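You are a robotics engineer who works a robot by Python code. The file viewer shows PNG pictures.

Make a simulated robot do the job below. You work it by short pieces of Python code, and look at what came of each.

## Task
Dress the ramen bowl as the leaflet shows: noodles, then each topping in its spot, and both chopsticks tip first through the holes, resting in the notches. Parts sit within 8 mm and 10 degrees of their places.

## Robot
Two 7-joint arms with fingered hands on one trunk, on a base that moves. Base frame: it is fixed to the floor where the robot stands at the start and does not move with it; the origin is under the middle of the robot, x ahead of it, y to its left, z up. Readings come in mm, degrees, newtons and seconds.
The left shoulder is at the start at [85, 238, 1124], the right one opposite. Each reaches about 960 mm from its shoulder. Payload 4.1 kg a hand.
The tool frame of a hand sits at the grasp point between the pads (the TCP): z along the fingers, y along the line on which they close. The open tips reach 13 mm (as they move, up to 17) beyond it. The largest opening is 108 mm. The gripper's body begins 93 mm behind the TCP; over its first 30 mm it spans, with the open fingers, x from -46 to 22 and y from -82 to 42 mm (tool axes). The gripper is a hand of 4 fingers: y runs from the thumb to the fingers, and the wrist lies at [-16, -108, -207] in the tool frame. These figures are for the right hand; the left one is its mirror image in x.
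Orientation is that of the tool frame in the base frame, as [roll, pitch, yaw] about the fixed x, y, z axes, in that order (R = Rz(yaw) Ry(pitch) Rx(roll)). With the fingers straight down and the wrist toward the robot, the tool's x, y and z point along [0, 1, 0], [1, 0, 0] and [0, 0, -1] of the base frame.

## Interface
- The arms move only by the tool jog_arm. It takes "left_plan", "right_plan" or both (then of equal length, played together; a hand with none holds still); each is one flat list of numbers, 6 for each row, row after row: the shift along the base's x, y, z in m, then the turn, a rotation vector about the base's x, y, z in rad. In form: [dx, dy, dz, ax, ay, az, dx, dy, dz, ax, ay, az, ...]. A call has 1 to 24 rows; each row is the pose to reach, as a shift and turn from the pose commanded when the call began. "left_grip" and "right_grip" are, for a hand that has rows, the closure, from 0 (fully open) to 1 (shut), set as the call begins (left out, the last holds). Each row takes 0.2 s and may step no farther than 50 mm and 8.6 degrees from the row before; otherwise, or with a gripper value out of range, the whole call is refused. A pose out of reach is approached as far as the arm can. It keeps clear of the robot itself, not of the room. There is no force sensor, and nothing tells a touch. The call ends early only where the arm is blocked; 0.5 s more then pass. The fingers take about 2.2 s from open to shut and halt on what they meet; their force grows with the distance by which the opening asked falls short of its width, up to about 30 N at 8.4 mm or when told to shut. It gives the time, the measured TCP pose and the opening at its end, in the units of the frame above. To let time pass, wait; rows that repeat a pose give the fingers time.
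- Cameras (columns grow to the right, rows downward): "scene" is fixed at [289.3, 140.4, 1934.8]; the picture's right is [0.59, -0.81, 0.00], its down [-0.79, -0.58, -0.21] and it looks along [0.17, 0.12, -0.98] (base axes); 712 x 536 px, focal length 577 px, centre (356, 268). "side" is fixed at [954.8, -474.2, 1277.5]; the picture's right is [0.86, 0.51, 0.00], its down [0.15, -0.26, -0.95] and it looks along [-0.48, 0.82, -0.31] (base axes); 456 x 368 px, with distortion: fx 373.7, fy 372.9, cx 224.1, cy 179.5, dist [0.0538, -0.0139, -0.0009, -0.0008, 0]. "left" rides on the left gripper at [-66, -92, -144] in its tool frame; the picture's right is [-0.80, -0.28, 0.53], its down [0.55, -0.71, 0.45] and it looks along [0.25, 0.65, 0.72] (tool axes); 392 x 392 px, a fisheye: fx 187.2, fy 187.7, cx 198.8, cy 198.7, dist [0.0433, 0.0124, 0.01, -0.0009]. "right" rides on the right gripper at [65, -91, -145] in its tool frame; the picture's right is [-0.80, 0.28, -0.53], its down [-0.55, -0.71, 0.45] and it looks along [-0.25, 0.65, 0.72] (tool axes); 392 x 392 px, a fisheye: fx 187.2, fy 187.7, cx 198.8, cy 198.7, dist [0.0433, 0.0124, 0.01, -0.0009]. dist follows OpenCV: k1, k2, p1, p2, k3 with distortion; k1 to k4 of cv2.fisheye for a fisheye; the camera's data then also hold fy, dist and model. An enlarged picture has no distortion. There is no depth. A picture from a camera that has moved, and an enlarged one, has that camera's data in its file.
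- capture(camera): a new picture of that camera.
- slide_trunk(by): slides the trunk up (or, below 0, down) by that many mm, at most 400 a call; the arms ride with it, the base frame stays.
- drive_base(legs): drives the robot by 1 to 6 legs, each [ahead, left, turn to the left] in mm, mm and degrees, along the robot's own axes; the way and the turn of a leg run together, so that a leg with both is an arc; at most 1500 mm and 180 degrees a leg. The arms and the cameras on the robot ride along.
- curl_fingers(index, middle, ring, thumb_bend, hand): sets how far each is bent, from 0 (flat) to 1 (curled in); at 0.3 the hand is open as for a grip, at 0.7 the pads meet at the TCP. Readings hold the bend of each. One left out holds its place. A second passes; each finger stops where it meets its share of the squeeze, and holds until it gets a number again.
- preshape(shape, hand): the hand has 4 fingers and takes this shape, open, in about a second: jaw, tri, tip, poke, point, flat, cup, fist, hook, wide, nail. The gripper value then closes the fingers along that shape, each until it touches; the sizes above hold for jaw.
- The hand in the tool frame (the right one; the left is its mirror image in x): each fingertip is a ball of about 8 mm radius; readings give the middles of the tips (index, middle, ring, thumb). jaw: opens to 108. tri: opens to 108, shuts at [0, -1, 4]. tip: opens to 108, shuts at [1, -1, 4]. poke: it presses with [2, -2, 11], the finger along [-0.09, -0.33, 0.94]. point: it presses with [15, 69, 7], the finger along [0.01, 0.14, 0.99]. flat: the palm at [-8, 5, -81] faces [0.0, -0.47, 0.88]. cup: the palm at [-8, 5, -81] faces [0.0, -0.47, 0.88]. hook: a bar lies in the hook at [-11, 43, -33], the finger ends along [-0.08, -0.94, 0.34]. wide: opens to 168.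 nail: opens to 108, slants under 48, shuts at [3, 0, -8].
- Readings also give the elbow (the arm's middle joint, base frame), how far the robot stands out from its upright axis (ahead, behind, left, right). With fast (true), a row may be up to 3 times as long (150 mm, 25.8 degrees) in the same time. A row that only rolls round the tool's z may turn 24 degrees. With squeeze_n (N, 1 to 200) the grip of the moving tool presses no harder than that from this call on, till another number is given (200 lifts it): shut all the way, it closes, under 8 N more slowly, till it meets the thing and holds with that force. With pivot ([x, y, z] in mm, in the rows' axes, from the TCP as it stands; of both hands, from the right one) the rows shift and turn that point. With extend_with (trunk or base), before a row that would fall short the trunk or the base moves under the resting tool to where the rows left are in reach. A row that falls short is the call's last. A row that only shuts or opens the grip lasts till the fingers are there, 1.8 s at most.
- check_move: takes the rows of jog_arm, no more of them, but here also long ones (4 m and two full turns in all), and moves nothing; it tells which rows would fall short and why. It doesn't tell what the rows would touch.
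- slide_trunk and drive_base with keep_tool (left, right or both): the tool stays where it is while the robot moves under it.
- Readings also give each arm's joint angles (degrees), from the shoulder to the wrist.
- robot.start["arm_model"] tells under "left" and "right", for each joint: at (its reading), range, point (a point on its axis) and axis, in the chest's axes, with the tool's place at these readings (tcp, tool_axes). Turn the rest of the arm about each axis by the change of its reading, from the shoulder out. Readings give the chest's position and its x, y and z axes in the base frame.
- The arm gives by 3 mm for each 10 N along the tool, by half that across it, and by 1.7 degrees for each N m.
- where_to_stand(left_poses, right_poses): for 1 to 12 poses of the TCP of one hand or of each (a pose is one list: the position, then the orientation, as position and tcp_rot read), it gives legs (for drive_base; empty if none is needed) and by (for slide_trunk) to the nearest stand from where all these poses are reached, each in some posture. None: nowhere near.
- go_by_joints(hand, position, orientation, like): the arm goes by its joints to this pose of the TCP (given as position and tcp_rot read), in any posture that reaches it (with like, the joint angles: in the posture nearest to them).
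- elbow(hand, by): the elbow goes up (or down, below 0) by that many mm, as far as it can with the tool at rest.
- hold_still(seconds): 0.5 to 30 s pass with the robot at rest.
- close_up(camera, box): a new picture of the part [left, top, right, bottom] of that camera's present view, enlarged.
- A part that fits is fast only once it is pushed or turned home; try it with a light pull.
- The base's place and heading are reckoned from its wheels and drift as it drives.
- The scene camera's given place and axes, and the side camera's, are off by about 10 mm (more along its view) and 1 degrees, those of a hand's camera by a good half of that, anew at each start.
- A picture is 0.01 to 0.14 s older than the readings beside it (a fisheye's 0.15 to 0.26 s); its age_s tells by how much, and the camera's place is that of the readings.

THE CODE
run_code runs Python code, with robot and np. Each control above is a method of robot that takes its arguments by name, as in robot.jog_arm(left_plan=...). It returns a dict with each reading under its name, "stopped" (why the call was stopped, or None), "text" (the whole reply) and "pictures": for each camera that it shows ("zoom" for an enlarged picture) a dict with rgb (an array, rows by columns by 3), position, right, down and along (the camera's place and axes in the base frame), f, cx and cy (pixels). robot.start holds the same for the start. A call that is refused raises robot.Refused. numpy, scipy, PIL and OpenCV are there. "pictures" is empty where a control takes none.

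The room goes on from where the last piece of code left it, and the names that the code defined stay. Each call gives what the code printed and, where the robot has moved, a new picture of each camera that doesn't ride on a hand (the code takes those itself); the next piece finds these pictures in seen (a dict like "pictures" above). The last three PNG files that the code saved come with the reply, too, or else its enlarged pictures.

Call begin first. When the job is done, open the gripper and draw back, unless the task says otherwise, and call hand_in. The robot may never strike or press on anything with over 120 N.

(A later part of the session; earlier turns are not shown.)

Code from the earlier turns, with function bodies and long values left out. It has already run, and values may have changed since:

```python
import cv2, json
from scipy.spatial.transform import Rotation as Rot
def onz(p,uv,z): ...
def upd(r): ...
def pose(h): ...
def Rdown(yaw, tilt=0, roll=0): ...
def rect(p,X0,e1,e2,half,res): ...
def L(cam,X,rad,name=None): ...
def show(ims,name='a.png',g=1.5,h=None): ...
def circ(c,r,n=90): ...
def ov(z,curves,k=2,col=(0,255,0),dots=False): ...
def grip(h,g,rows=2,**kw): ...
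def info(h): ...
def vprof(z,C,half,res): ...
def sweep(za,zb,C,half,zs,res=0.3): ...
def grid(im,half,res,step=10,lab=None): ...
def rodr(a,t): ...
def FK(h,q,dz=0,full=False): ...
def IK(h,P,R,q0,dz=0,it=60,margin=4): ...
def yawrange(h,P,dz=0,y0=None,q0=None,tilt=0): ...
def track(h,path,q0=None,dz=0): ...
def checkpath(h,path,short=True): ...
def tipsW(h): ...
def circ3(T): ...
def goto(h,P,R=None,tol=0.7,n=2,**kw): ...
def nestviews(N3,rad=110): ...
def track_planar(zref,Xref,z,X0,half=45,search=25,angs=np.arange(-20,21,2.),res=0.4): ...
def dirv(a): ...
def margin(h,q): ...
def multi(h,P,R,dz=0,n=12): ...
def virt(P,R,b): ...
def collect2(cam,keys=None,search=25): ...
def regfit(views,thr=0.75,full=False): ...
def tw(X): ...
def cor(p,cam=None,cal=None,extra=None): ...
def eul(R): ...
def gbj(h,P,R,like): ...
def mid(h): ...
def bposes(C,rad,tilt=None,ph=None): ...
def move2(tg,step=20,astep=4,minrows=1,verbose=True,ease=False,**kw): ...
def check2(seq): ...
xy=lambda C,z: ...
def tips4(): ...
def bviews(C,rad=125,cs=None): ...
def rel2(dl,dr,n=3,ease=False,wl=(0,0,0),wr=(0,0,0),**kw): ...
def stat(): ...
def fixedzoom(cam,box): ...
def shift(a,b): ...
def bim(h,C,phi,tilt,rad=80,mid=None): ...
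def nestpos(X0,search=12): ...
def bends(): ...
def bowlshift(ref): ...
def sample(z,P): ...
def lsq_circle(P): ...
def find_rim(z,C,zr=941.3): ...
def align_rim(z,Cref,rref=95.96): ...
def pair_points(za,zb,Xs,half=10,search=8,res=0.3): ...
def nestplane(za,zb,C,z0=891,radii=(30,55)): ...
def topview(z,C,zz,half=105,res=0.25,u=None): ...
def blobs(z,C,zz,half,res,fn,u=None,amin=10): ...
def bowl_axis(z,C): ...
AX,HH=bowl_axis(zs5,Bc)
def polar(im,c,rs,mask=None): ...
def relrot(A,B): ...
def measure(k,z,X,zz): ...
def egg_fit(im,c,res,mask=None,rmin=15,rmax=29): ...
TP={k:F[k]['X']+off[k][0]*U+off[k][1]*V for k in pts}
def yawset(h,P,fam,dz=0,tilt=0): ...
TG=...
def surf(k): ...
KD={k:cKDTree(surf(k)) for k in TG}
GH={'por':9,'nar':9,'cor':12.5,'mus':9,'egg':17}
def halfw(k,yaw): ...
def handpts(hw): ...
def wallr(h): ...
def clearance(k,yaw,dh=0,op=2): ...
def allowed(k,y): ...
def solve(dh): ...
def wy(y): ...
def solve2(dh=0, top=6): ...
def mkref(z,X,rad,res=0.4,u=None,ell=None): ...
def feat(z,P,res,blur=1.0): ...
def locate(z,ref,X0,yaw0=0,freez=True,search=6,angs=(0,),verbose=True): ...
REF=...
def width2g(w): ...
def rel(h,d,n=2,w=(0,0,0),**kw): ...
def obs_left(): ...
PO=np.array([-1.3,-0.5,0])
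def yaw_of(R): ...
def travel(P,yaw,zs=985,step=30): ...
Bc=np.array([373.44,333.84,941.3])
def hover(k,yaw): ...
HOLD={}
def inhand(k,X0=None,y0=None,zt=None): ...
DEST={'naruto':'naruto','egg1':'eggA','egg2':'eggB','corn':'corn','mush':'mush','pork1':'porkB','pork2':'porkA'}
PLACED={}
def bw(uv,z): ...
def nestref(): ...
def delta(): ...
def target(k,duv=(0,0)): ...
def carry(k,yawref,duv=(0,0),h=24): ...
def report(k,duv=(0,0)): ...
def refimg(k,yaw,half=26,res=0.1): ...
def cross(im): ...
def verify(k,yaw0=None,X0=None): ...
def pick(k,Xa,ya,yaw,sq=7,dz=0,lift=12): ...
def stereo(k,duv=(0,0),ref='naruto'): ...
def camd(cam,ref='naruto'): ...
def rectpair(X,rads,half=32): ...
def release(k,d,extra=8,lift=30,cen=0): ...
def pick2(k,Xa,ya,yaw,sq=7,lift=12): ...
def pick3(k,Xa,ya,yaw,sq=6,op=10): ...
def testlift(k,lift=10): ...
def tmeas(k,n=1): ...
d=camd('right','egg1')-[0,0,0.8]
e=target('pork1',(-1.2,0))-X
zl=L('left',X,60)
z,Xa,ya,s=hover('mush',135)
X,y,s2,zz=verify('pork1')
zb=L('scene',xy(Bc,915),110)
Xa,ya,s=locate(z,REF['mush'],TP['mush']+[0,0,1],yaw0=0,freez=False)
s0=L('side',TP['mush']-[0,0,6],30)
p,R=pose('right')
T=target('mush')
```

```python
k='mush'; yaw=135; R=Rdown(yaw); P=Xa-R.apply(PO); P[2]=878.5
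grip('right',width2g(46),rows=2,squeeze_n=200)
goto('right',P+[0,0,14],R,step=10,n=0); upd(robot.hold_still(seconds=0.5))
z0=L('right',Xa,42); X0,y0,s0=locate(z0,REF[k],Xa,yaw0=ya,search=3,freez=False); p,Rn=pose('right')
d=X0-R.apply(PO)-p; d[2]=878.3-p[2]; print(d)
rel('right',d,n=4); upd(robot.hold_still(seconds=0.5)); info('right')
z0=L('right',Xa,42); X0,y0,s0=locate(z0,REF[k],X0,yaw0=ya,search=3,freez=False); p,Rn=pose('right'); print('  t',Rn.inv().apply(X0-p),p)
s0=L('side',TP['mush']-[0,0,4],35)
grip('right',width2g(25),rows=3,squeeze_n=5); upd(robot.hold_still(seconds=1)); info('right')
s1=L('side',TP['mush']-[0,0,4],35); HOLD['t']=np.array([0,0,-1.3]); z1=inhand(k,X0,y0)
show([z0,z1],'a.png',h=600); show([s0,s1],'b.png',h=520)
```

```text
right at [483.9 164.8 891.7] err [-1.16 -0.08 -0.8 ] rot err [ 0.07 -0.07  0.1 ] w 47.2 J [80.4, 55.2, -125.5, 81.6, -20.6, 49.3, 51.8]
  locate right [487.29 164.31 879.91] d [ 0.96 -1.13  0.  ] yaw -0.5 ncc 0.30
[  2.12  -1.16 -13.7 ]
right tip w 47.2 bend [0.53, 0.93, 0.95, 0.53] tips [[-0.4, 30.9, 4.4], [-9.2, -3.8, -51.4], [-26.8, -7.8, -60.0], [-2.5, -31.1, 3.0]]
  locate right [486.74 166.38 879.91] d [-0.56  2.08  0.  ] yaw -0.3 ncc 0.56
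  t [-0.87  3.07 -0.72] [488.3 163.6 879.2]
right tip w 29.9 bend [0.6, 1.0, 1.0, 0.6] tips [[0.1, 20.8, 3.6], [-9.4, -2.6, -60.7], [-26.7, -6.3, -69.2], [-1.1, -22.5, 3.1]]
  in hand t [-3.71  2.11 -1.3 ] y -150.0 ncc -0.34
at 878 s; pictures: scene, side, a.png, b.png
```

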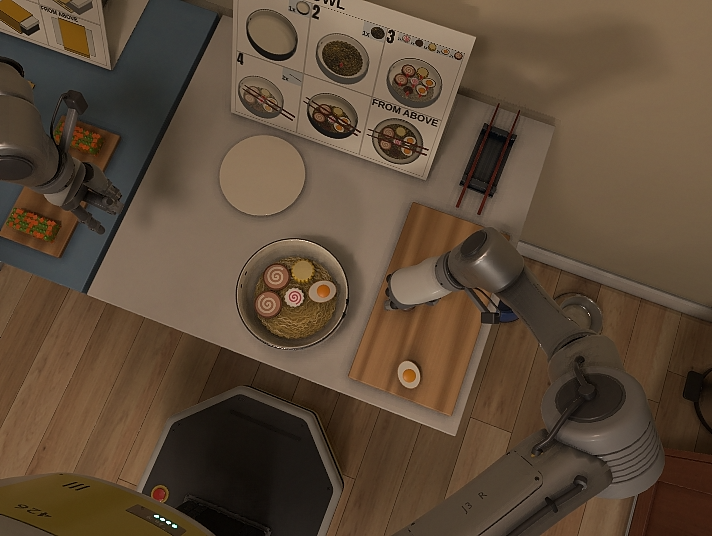

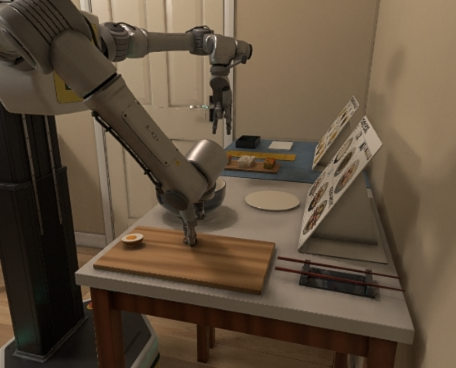

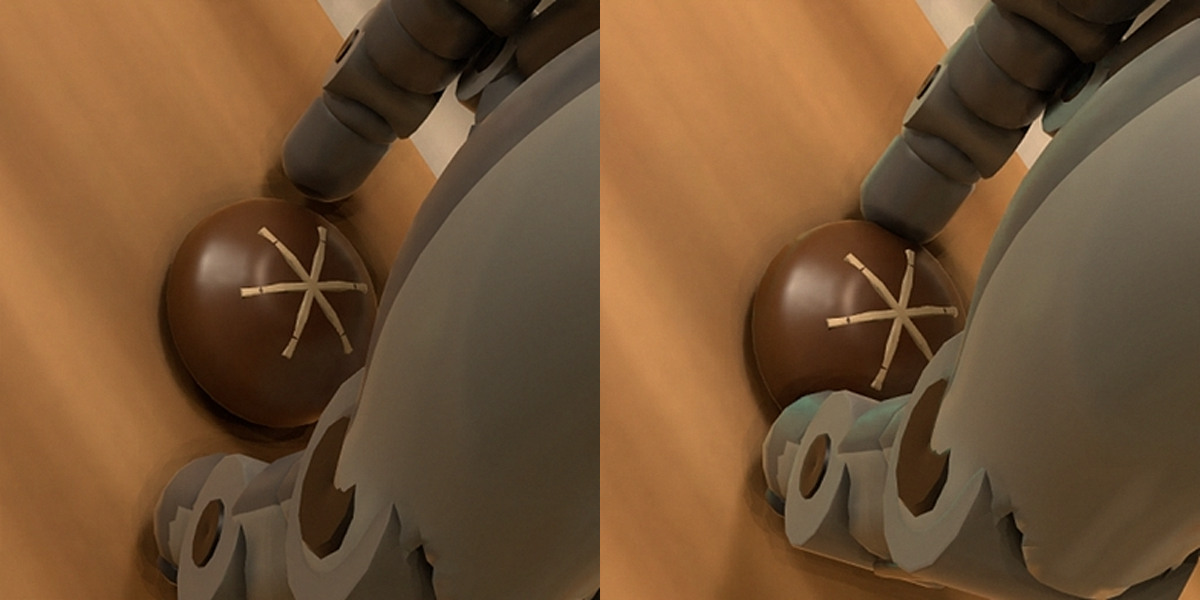

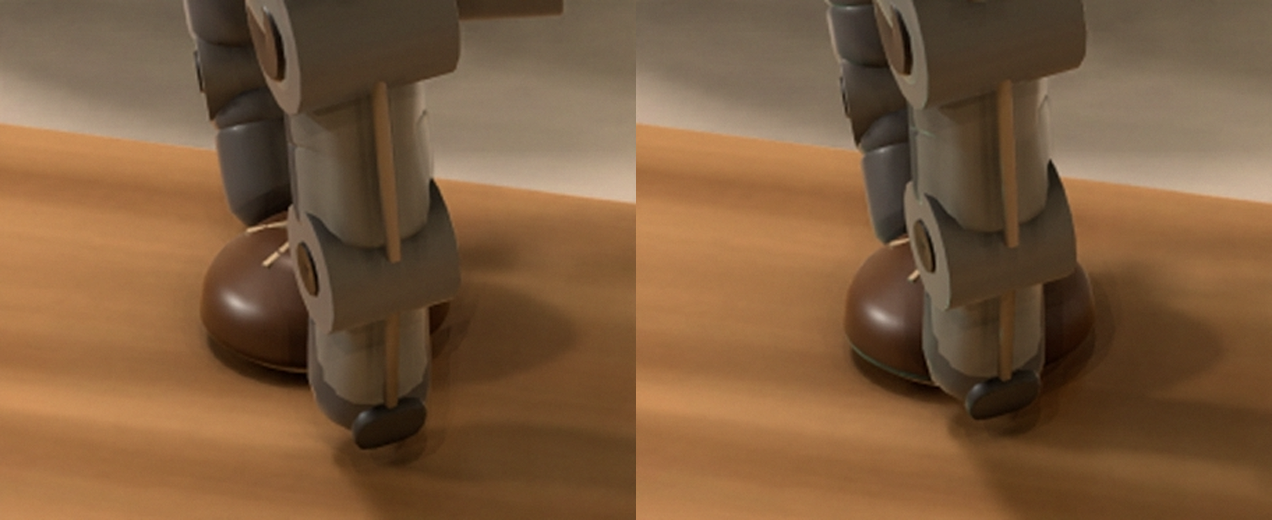

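```python
grip('right',width2g(41),rows=3); rel('right',[0,0,-1.9],n=1); upd(robot.hold_still(seconds=0.5)); info('right'); print(pose('right')[0])
s0=L('side',TP['mush']-[0,0,4],35); z0=L('right',Xa,42)
grip('right',width2g(25),rows=3,squeeze_n=5); upd(robot.hold_still(seconds=1)); info('right')
s1=L('side',TP['mush']-[0,0,4],35); z1=L('right',Xa,42)
show([z0,z1],'a.png',h=600); show([s0,s1],'b.png',h=520)
```

```text
right tip w 41.5 bend [0.55, 0.93, 0.95, 0.55] tips [[0.1, 28.3, 3.7], [-9.5, -4.1, -51.6], [-26.8, -6.9, -60.1], [-1.8, -29.9, 3.6]]
[486.1 163.6 876.8]
right tip w 29.2 bend [0.59, 1.0, 1.0, 0.6] tips [[-0.2, 22.1, 4.5], [-9.2, -3.2, -62.3], [-27.2, -5.6, -69.8], [-0.7, -22.2, 3.0]]
at 883 s; pictures: scene, side, a.png, b.png
```

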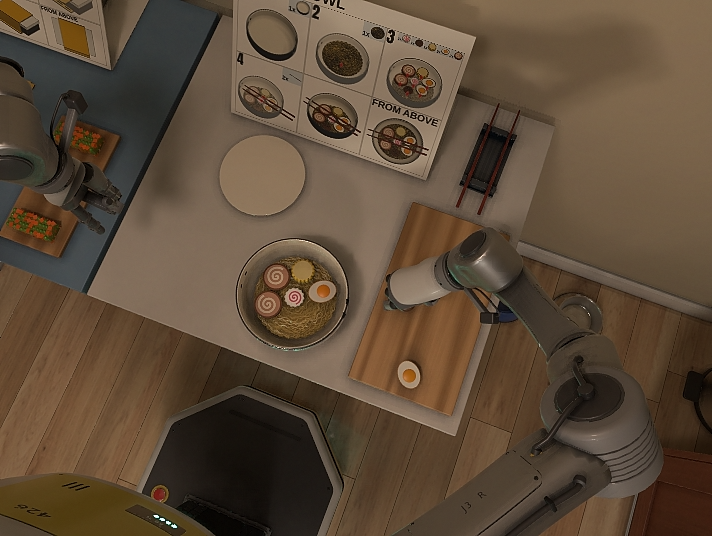

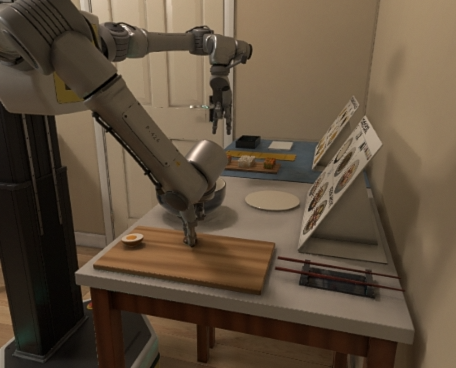

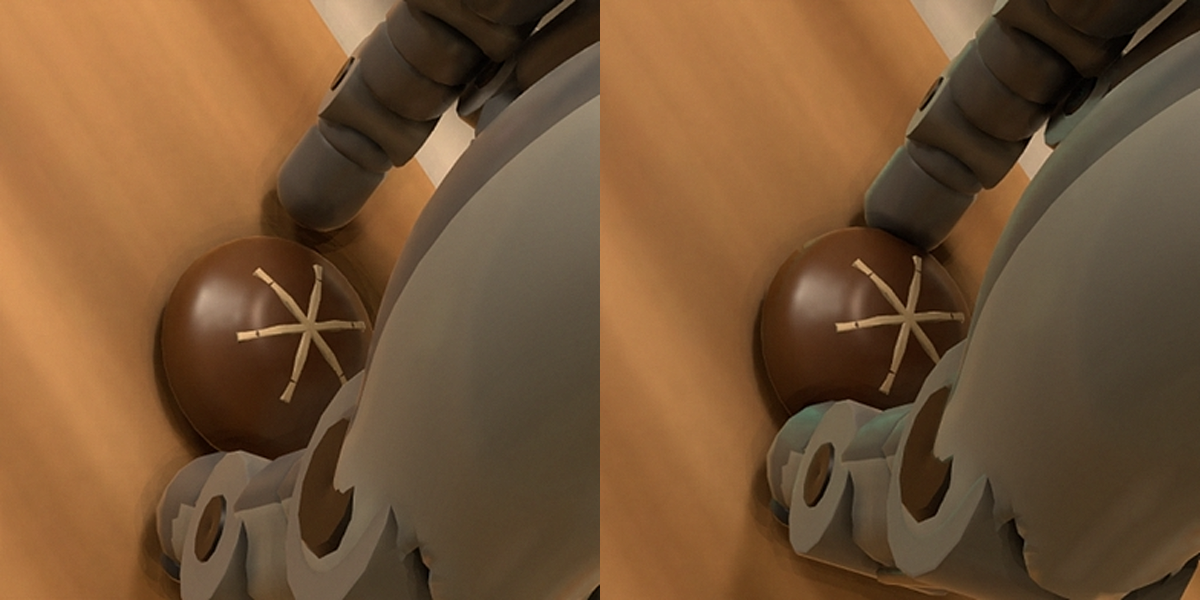

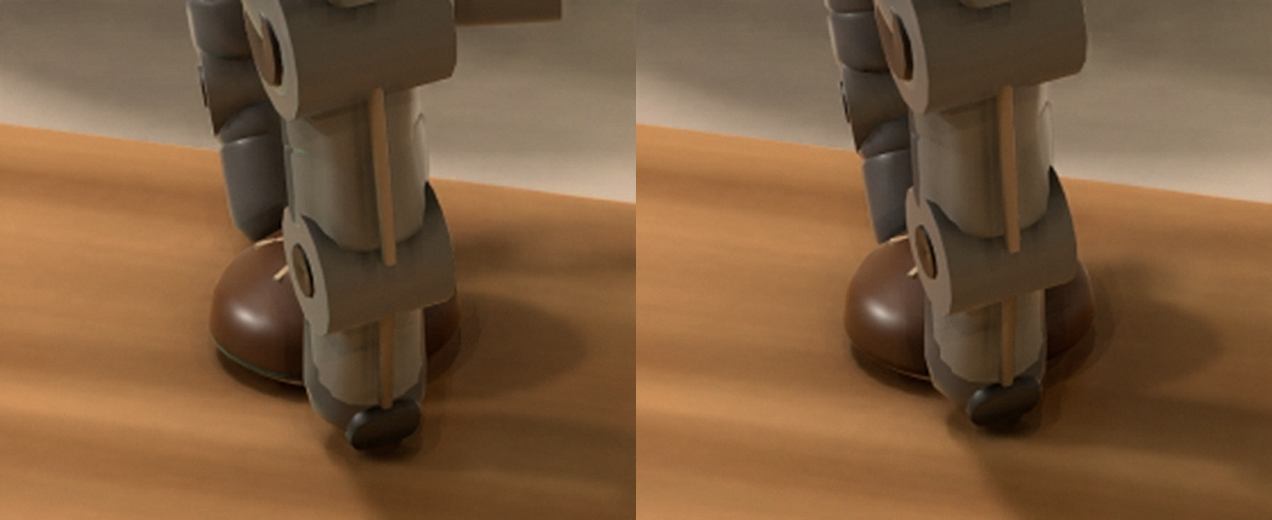

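```python
rel('right',[0,0,8],n=4); upd(robot.hold_still(seconds=0.5)); info('right'); z0=L('right',Xa+[0,0,8],42); s0=L('side',TP['mush'],35)
upd(robot.hold_still(seconds=3)); info('right'); z1=L('right',Xa+[0,0,8],42); s1=L('side',TP['mush'],35)
show([z0,z1],'a.png',h=600); show([s0,s1],'b.png',h=520)
```

```text
right tip w 31.3 bend [0.59, 0.98, 0.99, 0.58] tips [[-0.2, 22.1, 4.5], [-9.1, -4.2, -59.0], [-27.6, -7.4, -66.5], [-1.6, -23.3, 2.2]]
right tip w 30.7 bend [0.59, 0.97, 0.99, 0.59] tips [[-0.2, 22.1, 4.5], [-9.7, -3.3, -57.8], [-27.4, -7.0, -66.0], [-1.6, -23.3, 2.2]]
at 888 s; pictures: scene, side, a.png, b.png
```

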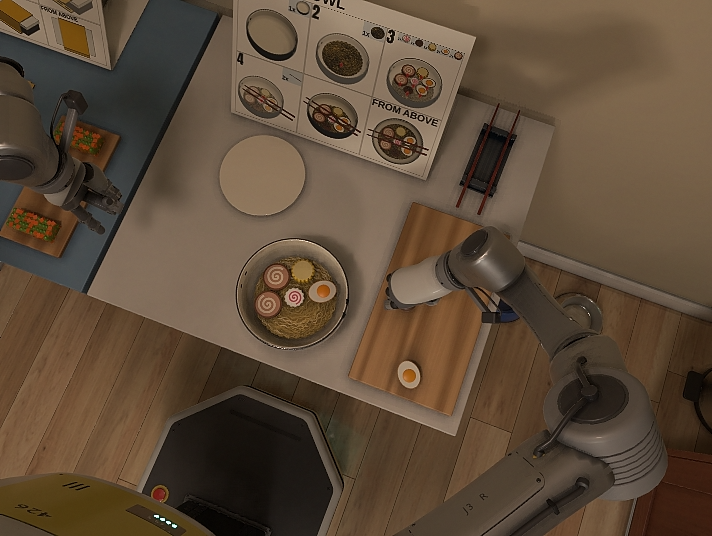

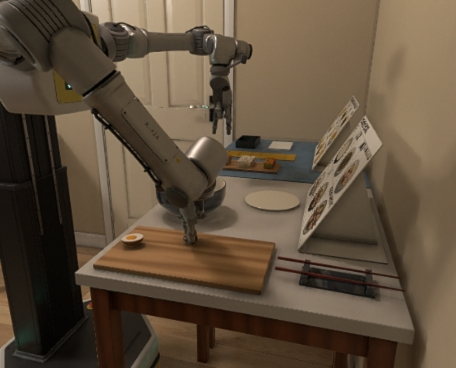

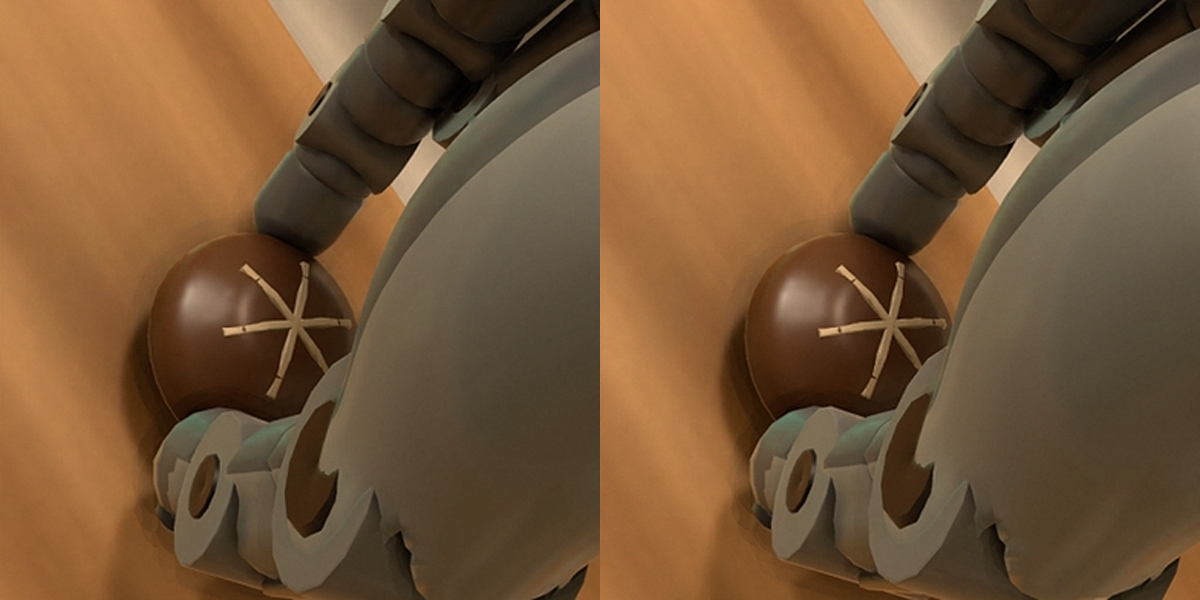

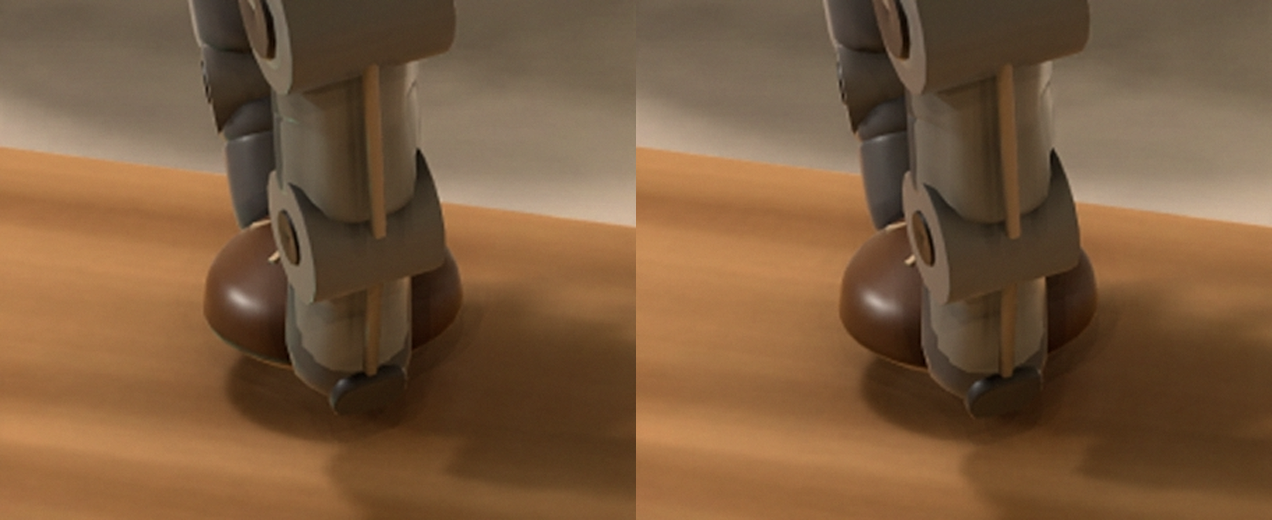

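```python
sc=z1['rgb'].shape[0]/600; p,R=pose('right'); X=onz(z1,(291.5*sc,323*sc),p[2]+1.7); HOLD.update(k='mush',t=R.inv().apply(X-p),y=-135.0); print(HOLD)
k='mush'; duv=(-2.3,0); yaw=139; R=Rdown(yaw); P=target(k,duv)-R.apply(HOLD['t'])
travel(P,yaw,step=15); goto('right',P+[0,0,18],R,step=10,n=0); upd(robot.hold_still(seconds=0.5)); info('right')
p,R=pose('right'); ds=[camd('right',r) for r in ('naruto','pork1')]; d=ds[0]; X=p+R.apply(HOLD['t'])-d; print(X,'to go',target(k,duv)-X); rectpair(X,[17.5],half=45)
```

```text
{'k': 'mush', 't': array([-3.03, -1.68, -1.69]), 'y': -135.0, 's': np.float32(-0.33936992)}
right at [326.5 317.4 924.4] err [2.49 2.08 1.19] rot err [-0.26 -0.3   0.  ] w 31.3 J [89.9, 42.1, -126.5, 105.0, -28.2, 25.7, 75.2]
right tip w 30.9 bend [0.59, 0.97, 0.99, 0.59] tips [[-0.2, 22.1, 4.5], [-9.7, -3.3, -57.8], [-27.4, -7.0, -66.0], [-1.6, -23.3, 2.2]]
   right ref d [-0.22  0.72  2.61] ncc 0.55
   right ref d [-10.45  34.84 -38.85] ncc 0.42
[329.95 318.7  926.1 ] to go [ -2.68  -2.19 -19.2 ]
   right ref d [-0.22  0.74  2.58] ncc 0.55
   left ref d [1.28 0.99 1.04] ncc 0.92
at 896 s; pictures: scene, side, a.png
```

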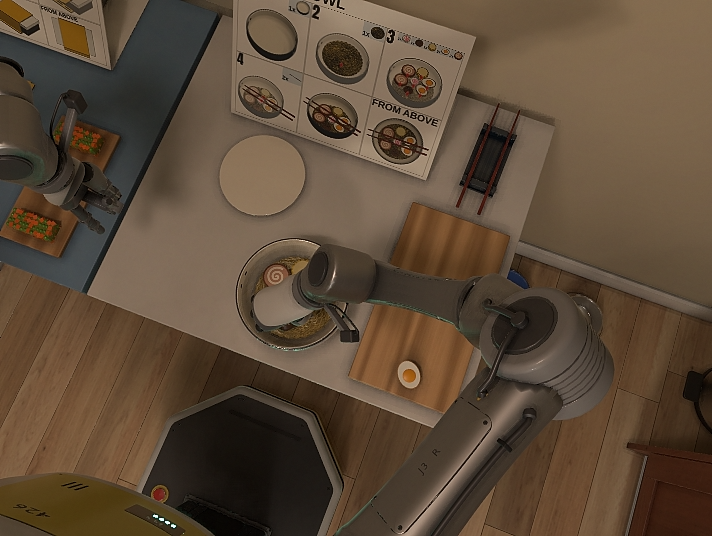

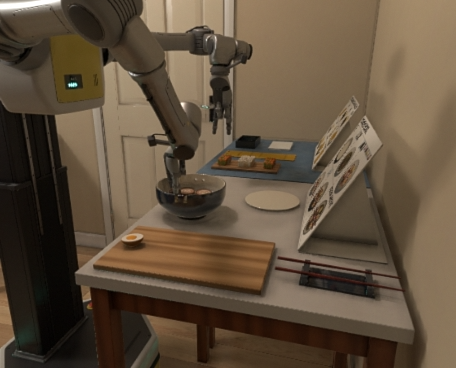

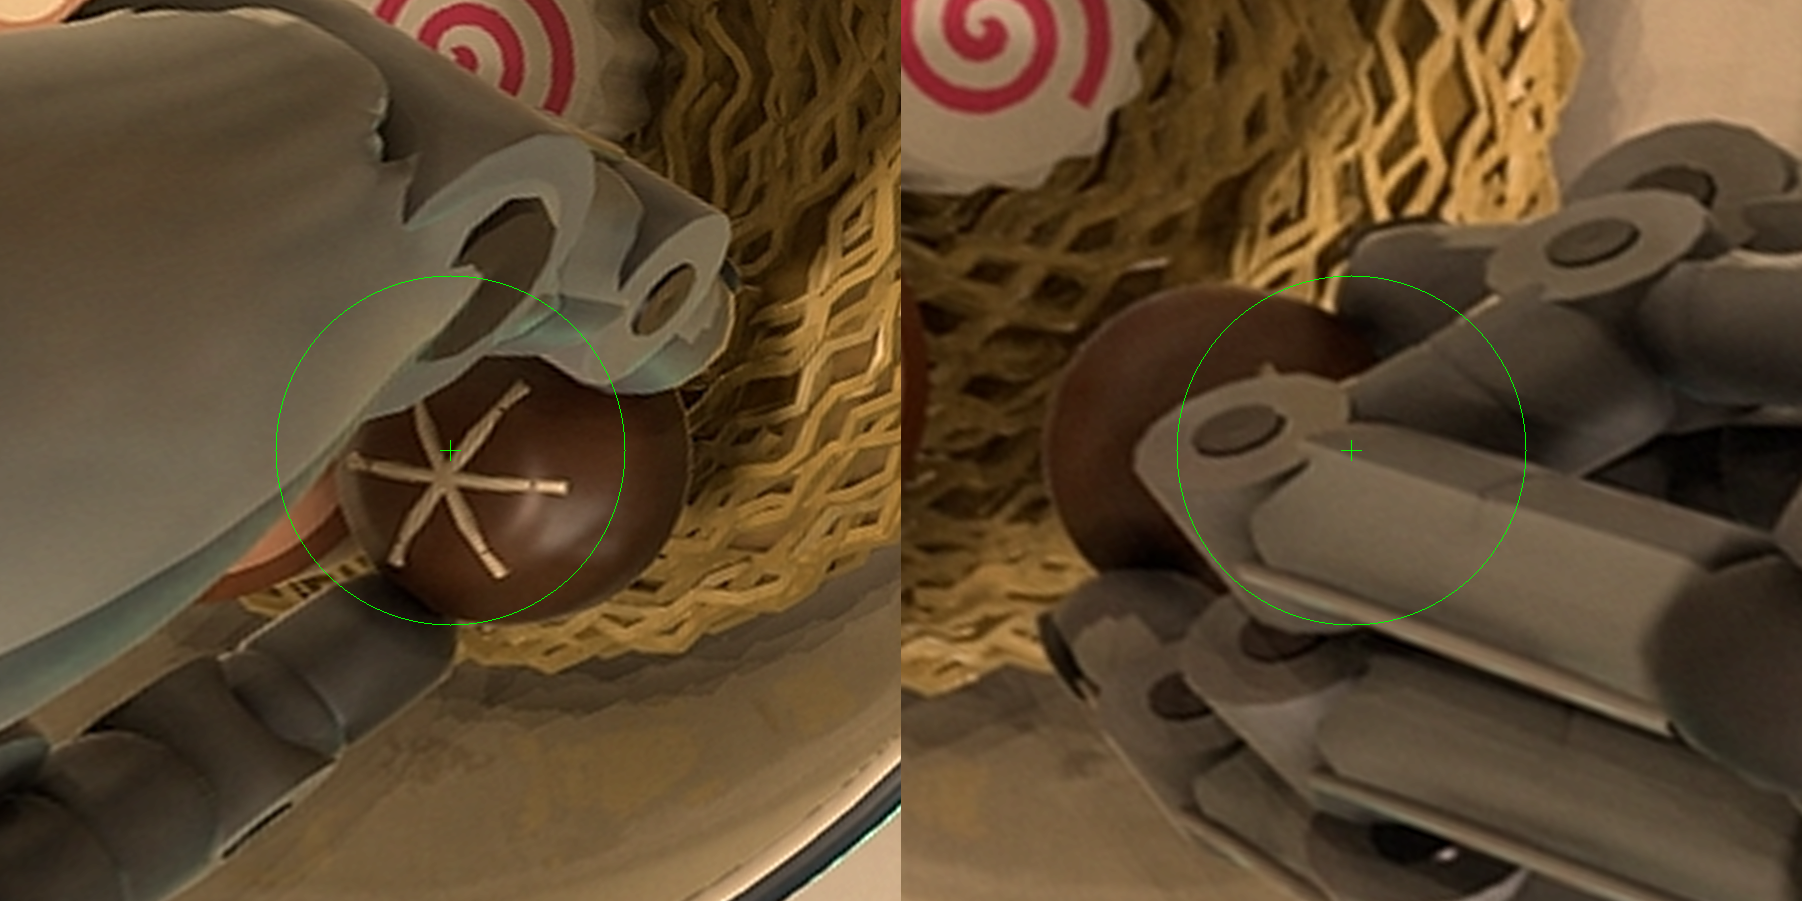

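```python
p,R=pose('right'); X=p+R.apply(HOLD['t']); z2=L('right',X,42); s2=L('side',X,45)
print(z1['rgb'].shape)
def toolview(z,p,R,zt,half=32): return rect(z,p+R.apply([0,0,zt]),R.apply([-1,0,0]),R.apply([0,1,0]),half,0.1)
a=np.ascontiguousarray(toolview(z2,p,R,-1.7)); n=a.shape[0]//2; cv2.drawMarker(a,(n,n),(0,255,0),cv2.MARKER_CROSS,40)
show([z1,z2,a],'a.png',h=600); show([s2],'b.png',h=600)
```

```text
(392, 392, 3)
at 896 s; pictures: a.png, b.png
```

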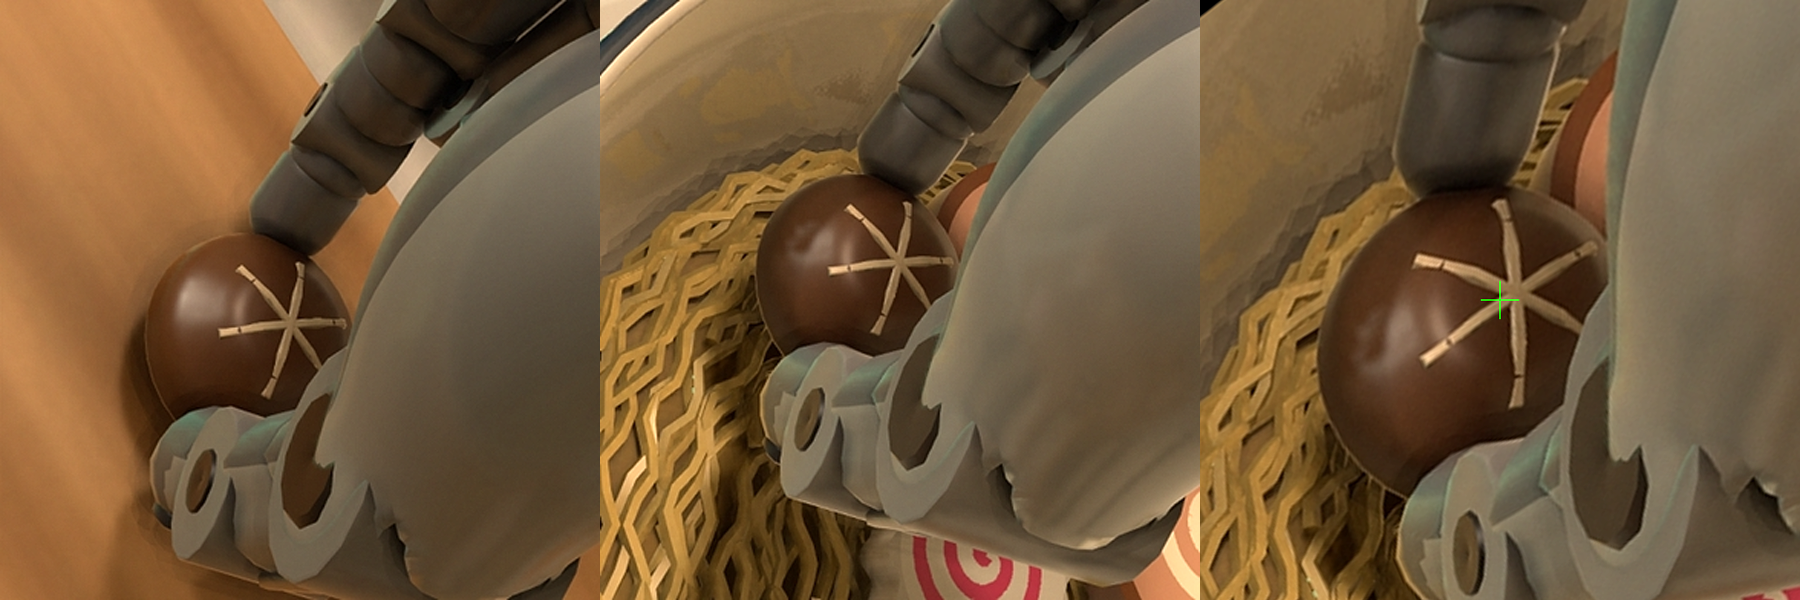

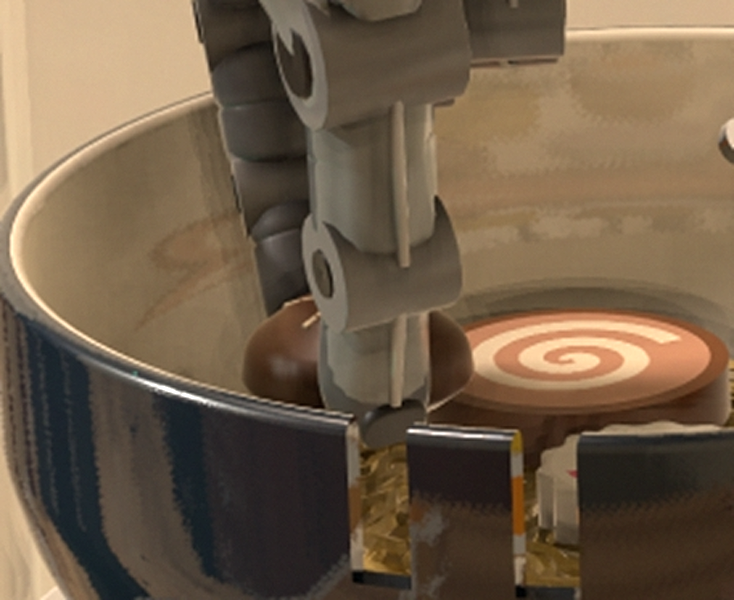

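```python
release('mush',[-0.4,-1.8,-17.3],extra=6,lift=30,cen=0)
p,R=pose('right'); T=TP['egg2']
print(checkpath('right',[(xy(p,985),R),(xy(T,985),Rdown(134)),(xy(T,881),Rdown(134)),(xy(T,985),Rdown(134)),(xy(target('egg2'),985),Rdown(159)),(xy(target('egg2'),908),Rdown(159))]))
```

```text
right tip w 31.2 bend [0.59, 0.97, 0.99, 0.59] tips [[-0.2, 22.1, 4.5], [-9.7, -3.3, -57.8], [-27.4, -7.0, -66.0], [-1.6, -23.3, 2.2]]
[325.  314.  908.1]
right tip w 41.1 bend [0.54, 0.94, 0.96, 0.55] tips [[0.4, 27.9, 4.1], [-10.2, -5.1, -51.8], [-27.3, -8.2, -61.6], [-2.5, -27.6, 2.7]]
every row is in reach
at 902 s; pictures: scene, side, a.png, b.png
```

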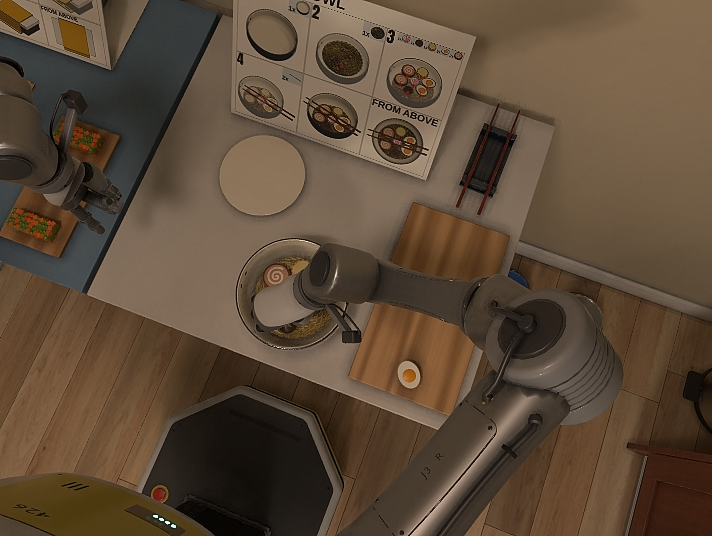

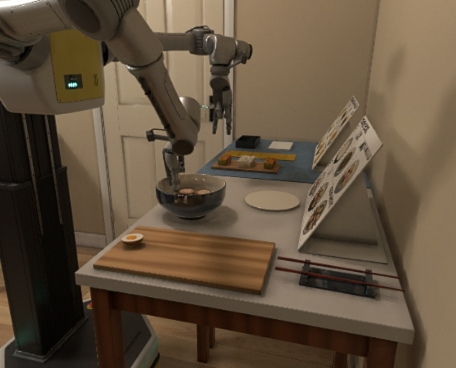

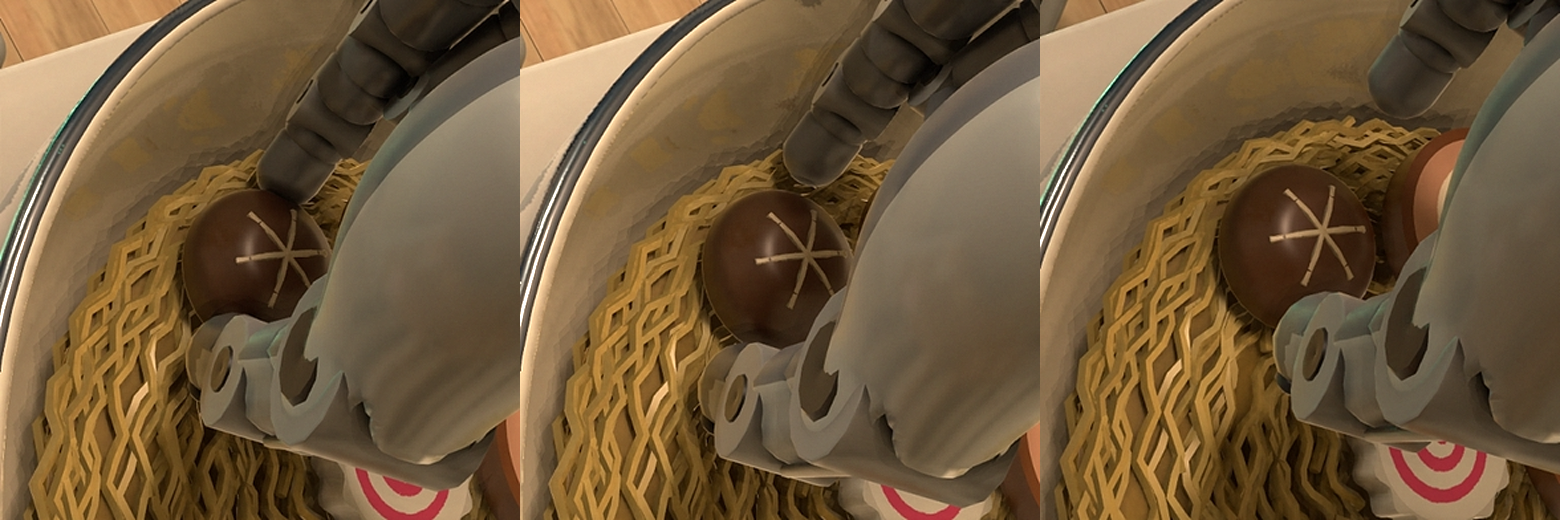

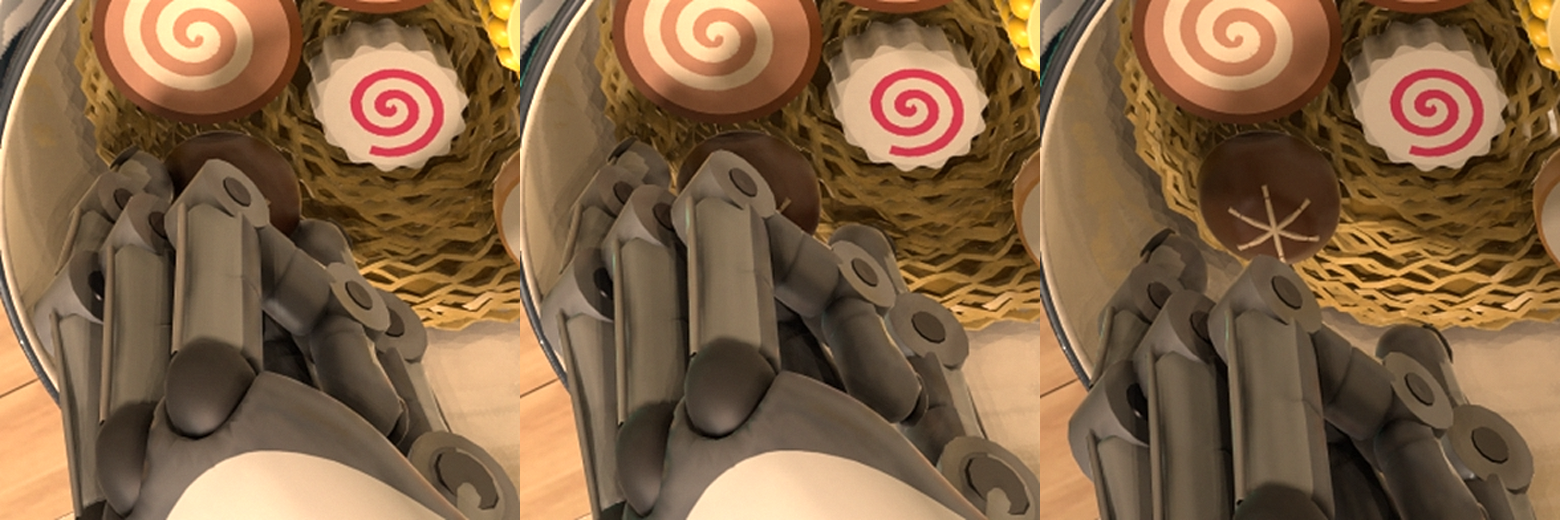

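```python
z,Xa,ya,s=hover('egg2',134)
X,y,s2,zz=verify('mush')
if s2>0.6: PLACED['mush']=(X,y)
for k in ['pork1','pork2','corn','egg1','naruto']: verify(k)
zb=L('scene',xy(Bc,915),110)
show([z,zb],'c.png',h=700)
def uv(X): d=np.array(X)-Bc; return np.array([d@dirv(AX),d@dirv(AX+90)])
def clear2(k,yaw,duv=(0,0),op=2,dh=0,over={}):
    P,Rr=handpts(halfw(k,yaw)+op); a=np.radians(yaw); ey=np.array([np.cos(a),np.sin(a)]); ex=np.array([-np.sin(a),np.cos(a)])
    W=np.c_[np.array(TG[k])+duv+P[:,:1]*ex+P[:,1:2]*ey,P[:,2]+GH[k[:3]]+dh]; rad=np.hypot(W[:,0],W[:,1])
    cw=np.where(W[:,2]<50,wallr(W[:,2]-3)-rad,np.hypot(W[:,2]-50,np.maximum(95-rad,0)))-Rr
    out={'wall':cw.min()}
    for kk,(X,_) in PLACED.items():
        o=DEST[kk]; off=np.r_[over.get(o,uv(X)-TG[o]),0]; out[o]=(KD[o].query(W-off)[0]-Rr).min()
    return {a:round(float(b),1) for a,b in out.items() if b<12}
GH['egg']=13
for yb in range(-150,-115,3): print(yb,round(yb+AX+360),clear2('eggB',yb),clear2('eggB',yb,op=-3))
```

```text
right at [378.   85.9 914.1] err [-1.18  0.05 -0.2 ] rot err [-0.22 -0.21 -0.  ] w 52.7 J [78.0, 73.0, -124.5, 103.4, -35.8, 41.5, 57.9]
  locate right [381.26  87.02 882.76] d [0.79 0.63 0.46] yaw 1.0 ncc 0.85
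right tip w 52.7 bend [0.49, 0.93, 0.95, 0.52] tips [[0.0, 35.4, 4.0], [-9.3, -4.3, -50.6], [-25.8, -8.6, -60.1], [-3.1, -35.2, 2.6]]
  locate scene [326.61 315.56 906.9 ] d [-1.41  1.22  0.  ] yaw 5.5 ncc 0.80
   mush err u -1.6 v -0.9 turn err 1.4
  locate scene [334.17 364.62 900.7 ] d [0.26 1.75 0.  ] yaw 125.8 ncc 0.99
   pork1 err u -1.6 v 0.8 turn err -0.3
  locate scene [383.87 382.95 900.7 ] d [-0.4   1.72  0.  ] yaw 75.8 ncc 0.99
   pork2 err u -1.8 v 0.2 turn err -0.3
  locate scene [420.3  349.21 908.6 ] d [0.27 1.07 0.  ] yaw 2.5 ncc 0.97
   corn err u -0.9 v 0.6 turn err -1.6
  locate scene [409.13 297.06 910.4 ] d [ 0.15 -3.4   0.  ] yaw -10.5 ncc 0.97
   egg1 err u 3.3 v -1.0 turn err 1.5
  locate scene [372.6 333.2 900.4] d [-0.84 -0.64  0.  ] yaw -39.2 ncc 1.00
   naruto err u 0.3 v -1.0 turn err 0.7
-150 139 {'wall': 3.8, 'eggA': 8.2, 'mush': -4.2} {'wall': 6.5, 'eggA': 7.6, 'mush': -0.4}
-147 142 {'wall': 5.1, 'eggA': 6.5, 'mush': -4.2} {'wall': 7.8, 'eggA': 6.1, 'mush': -0.3}
-144 145 {'wall': 6.5, 'eggA': 4.7, 'mush': -4.0} {'wall': 9.1, 'eggA': 4.7, 'mush': -0.1}
-141 148 {'wall': 7.9, 'eggA': 3.0, 'mush': -3.7} {'wall': 10.4, 'eggA': 3.2, 'mush': 0.3}
-138 151 {'wall': 9.3, 'eggA': 1.3, 'mush': -3.2} {'wall': 11.8, 'eggA': 1.8, 'mush': 0.7}
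-135 154 {'wall': 10.8, 'eggA': -0.4, 'mush': -2.6} {'eggA': 0.5, 'mush': 1.2}
-132 157 {'eggA': -2.1, 'mush': -1.7} {'eggA': -0.9, 'mush': 1.8}
-129 160 {'eggA': -3.7, 'mush': -0.9} {'eggA': -2.3, 'mush': 2.5}
-126 163 {'eggA': -5.1, 'mush': 0.1} {'eggA': -3.5, 'mush': 3.3}
-123 166 {'eggA': -6.7, 'mush': 1.1} {'eggA': -4.6, 'mush': 4.2}
-120 169 {'eggA': -8.3, 'mush': 2.4} {'eggA': -6.0, 'mush': 5.0}
-117 172 {'eggA': -7.1, 'mush': 3.6} {'eggA': -7.0, 'mush': 6.0}
at 909 s; pictures: scene, side, c.png
```

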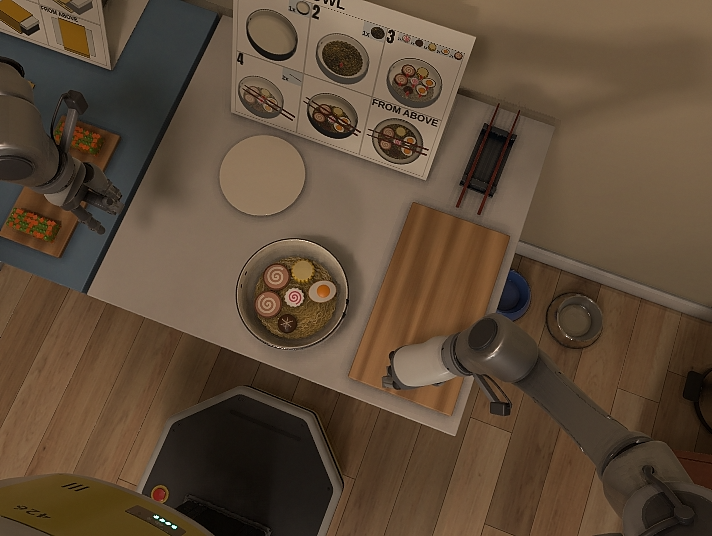

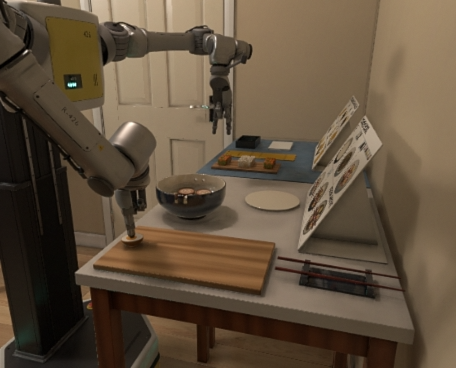

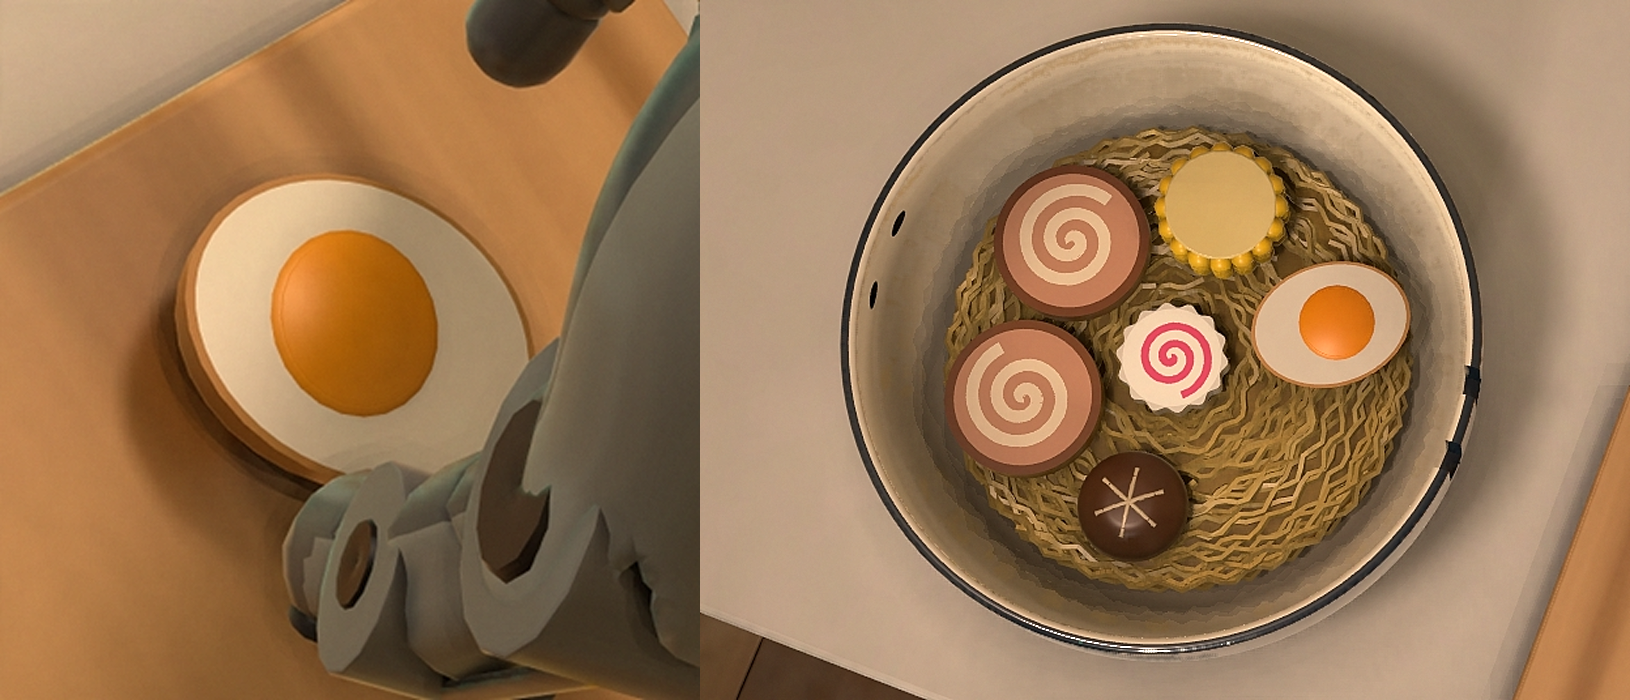

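```python
from scipy.spatial import cKDTree
th=np.linspace(0,2*np.pi,90,endpoint=False)
def dome():
    P=[]
    for h in np.linspace(0,15.5,16):
        r=17.5*np.sqrt(max(0,1-((h-5)/10.6)**2)) if h>5 else 17.5-(5-h)*0.3
        P.append(np.c_[r*np.cos(th),r*np.sin(th),np.full(90,h)])
    return np.vstack(P)
def eggm(ang):
    P=[]
    for h in np.linspace(0,19,14):
        f=np.sqrt(1-((19-h)/21.5)**2); P.append(np.c_[25.2*f*np.cos(th),20*f*np.sin(th),np.full(90,h)])
    for f in np.linspace(0.1,0.95,10): P.append(np.c_[25.2*f*np.cos(th),20*f*np.sin(th),np.full(90,19)])
    return Rot.from_euler('z',ang,degrees=True).apply(np.vstack(P))
KD['mush']=cKDTree(dome()+np.r_[TG['mush'],0]); KD['eggA']=cKDTree(eggm(31.5)+np.r_[TG['eggA'],0])
for ov_ in [{},{'eggA':np.array([1.5,2.0])}]:
    print(ov_)
    for yb in range(-147,-120,3): print(yb,round(yb+AX+360),clear2('eggB',yb,op=1.5,over=ov_),clear2('eggB',yb,op=-3,over=ov_),clear2('eggB',yb,op=1.5,dh=3,over=ov_))
```

```text
{}
-147 142 {'wall': 5.4, 'eggA': 6.4, 'mush': -3.4} {'wall': 7.8, 'eggA': 6.2, 'mush': 0.3} {'wall': 6.1, 'eggA': 6.5, 'mush': -1.2}
-144 145 {'wall': 6.7, 'eggA': 4.7, 'mush': -3.1} {'wall': 9.1, 'eggA': 4.7, 'mush': 0.5} {'wall': 7.4, 'eggA': 4.8, 'mush': -1.0}
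-141 148 {'wall': 8.1, 'eggA': 3.0, 'mush': -2.8} {'wall': 10.4, 'eggA': 3.3, 'mush': 0.8} {'wall': 8.7, 'eggA': 3.2, 'mush': -0.7}
-138 151 {'wall': 9.5, 'eggA': 1.4, 'mush': -2.3} {'wall': 11.8, 'eggA': 1.8, 'mush': 1.2} {'wall': 10.1, 'eggA': 1.5, 'mush': -0.3}
-135 154 {'wall': 11.0, 'eggA': -0.2, 'mush': -1.7} {'eggA': 0.5, 'mush': 1.7} {'wall': 11.6, 'eggA': -0.1, 'mush': 0.2}
-132 157 {'eggA': -1.8, 'mush': -1.0} {'eggA': -0.8, 'mush': 2.3} {'eggA': -1.6, 'mush': 0.9}
-129 160 {'eggA': -3.5, 'mush': -0.0} {'eggA': -2.2, 'mush': 3.0} {'eggA': -3.2, 'mush': 1.7}
-126 163 {'eggA': -5.0, 'mush': 0.9} {'eggA': -3.5, 'mush': 3.8} {'eggA': -4.6, 'mush': 2.5}
-123 166 {'eggA': -6.4, 'mush': 1.9} {'eggA': -4.7, 'mush': 4.6} {'eggA': -5.7, 'mush': 3.5}
{'eggA': array([1.5, 2. ])}
-147 142 {'wall': 5.4, 'eggA': 10.1, 'mush': -3.4} {'wall': 7.8, 'eggA': 9.9, 'mush': 0.3} {'wall': 6.1, 'eggA': 10.2, 'mush': -1.2}
-144 145 {'wall': 6.7, 'eggA': 8.4, 'mush': -3.1} {'wall': 9.1, 'eggA': 8.4, 'mush': 0.5} {'wall': 7.4, 'eggA': 8.5, 'mush': -1.0}
-141 148 {'wall': 8.1, 'eggA': 6.7, 'mush': -2.8} {'wall': 10.4, 'eggA': 7.0, 'mush': 0.8} {'wall': 8.7, 'eggA': 6.8, 'mush': -0.7}
-138 151 {'wall': 9.5, 'eggA': 5.1, 'mush': -2.3} {'wall': 11.8, 'eggA': 5.6, 'mush': 1.2} {'wall': 10.1, 'eggA': 5.2, 'mush': -0.3}
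-135 154 {'wall': 11.0, 'eggA': 3.4, 'mush': -1.7} {'eggA': 4.2, 'mush': 1.7} {'wall': 11.6, 'eggA': 3.6, 'mush': 0.2}
-132 157 {'eggA': 1.8, 'mush': -1.0} {'eggA': 2.8, 'mush': 2.3} {'eggA': 1.9, 'mush': 0.9}
-129 160 {'eggA': 0.2, 'mush': -0.0} {'eggA': 1.5, 'mush': 3.0} {'eggA': 0.4, 'mush': 1.7}
-126 163 {'eggA': -1.3, 'mush': 0.9} {'eggA': 0.2, 'mush': 3.8} {'eggA': -1.1, 'mush': 2.5}
-123 166 {'eggA': -2.8, 'mush': 1.9} {'eggA': -1.0, 'mush': 4.6} {'eggA': -2.5, 'mush': 3.5}
at 909 s; pictures: none, as the robot has not moved
```

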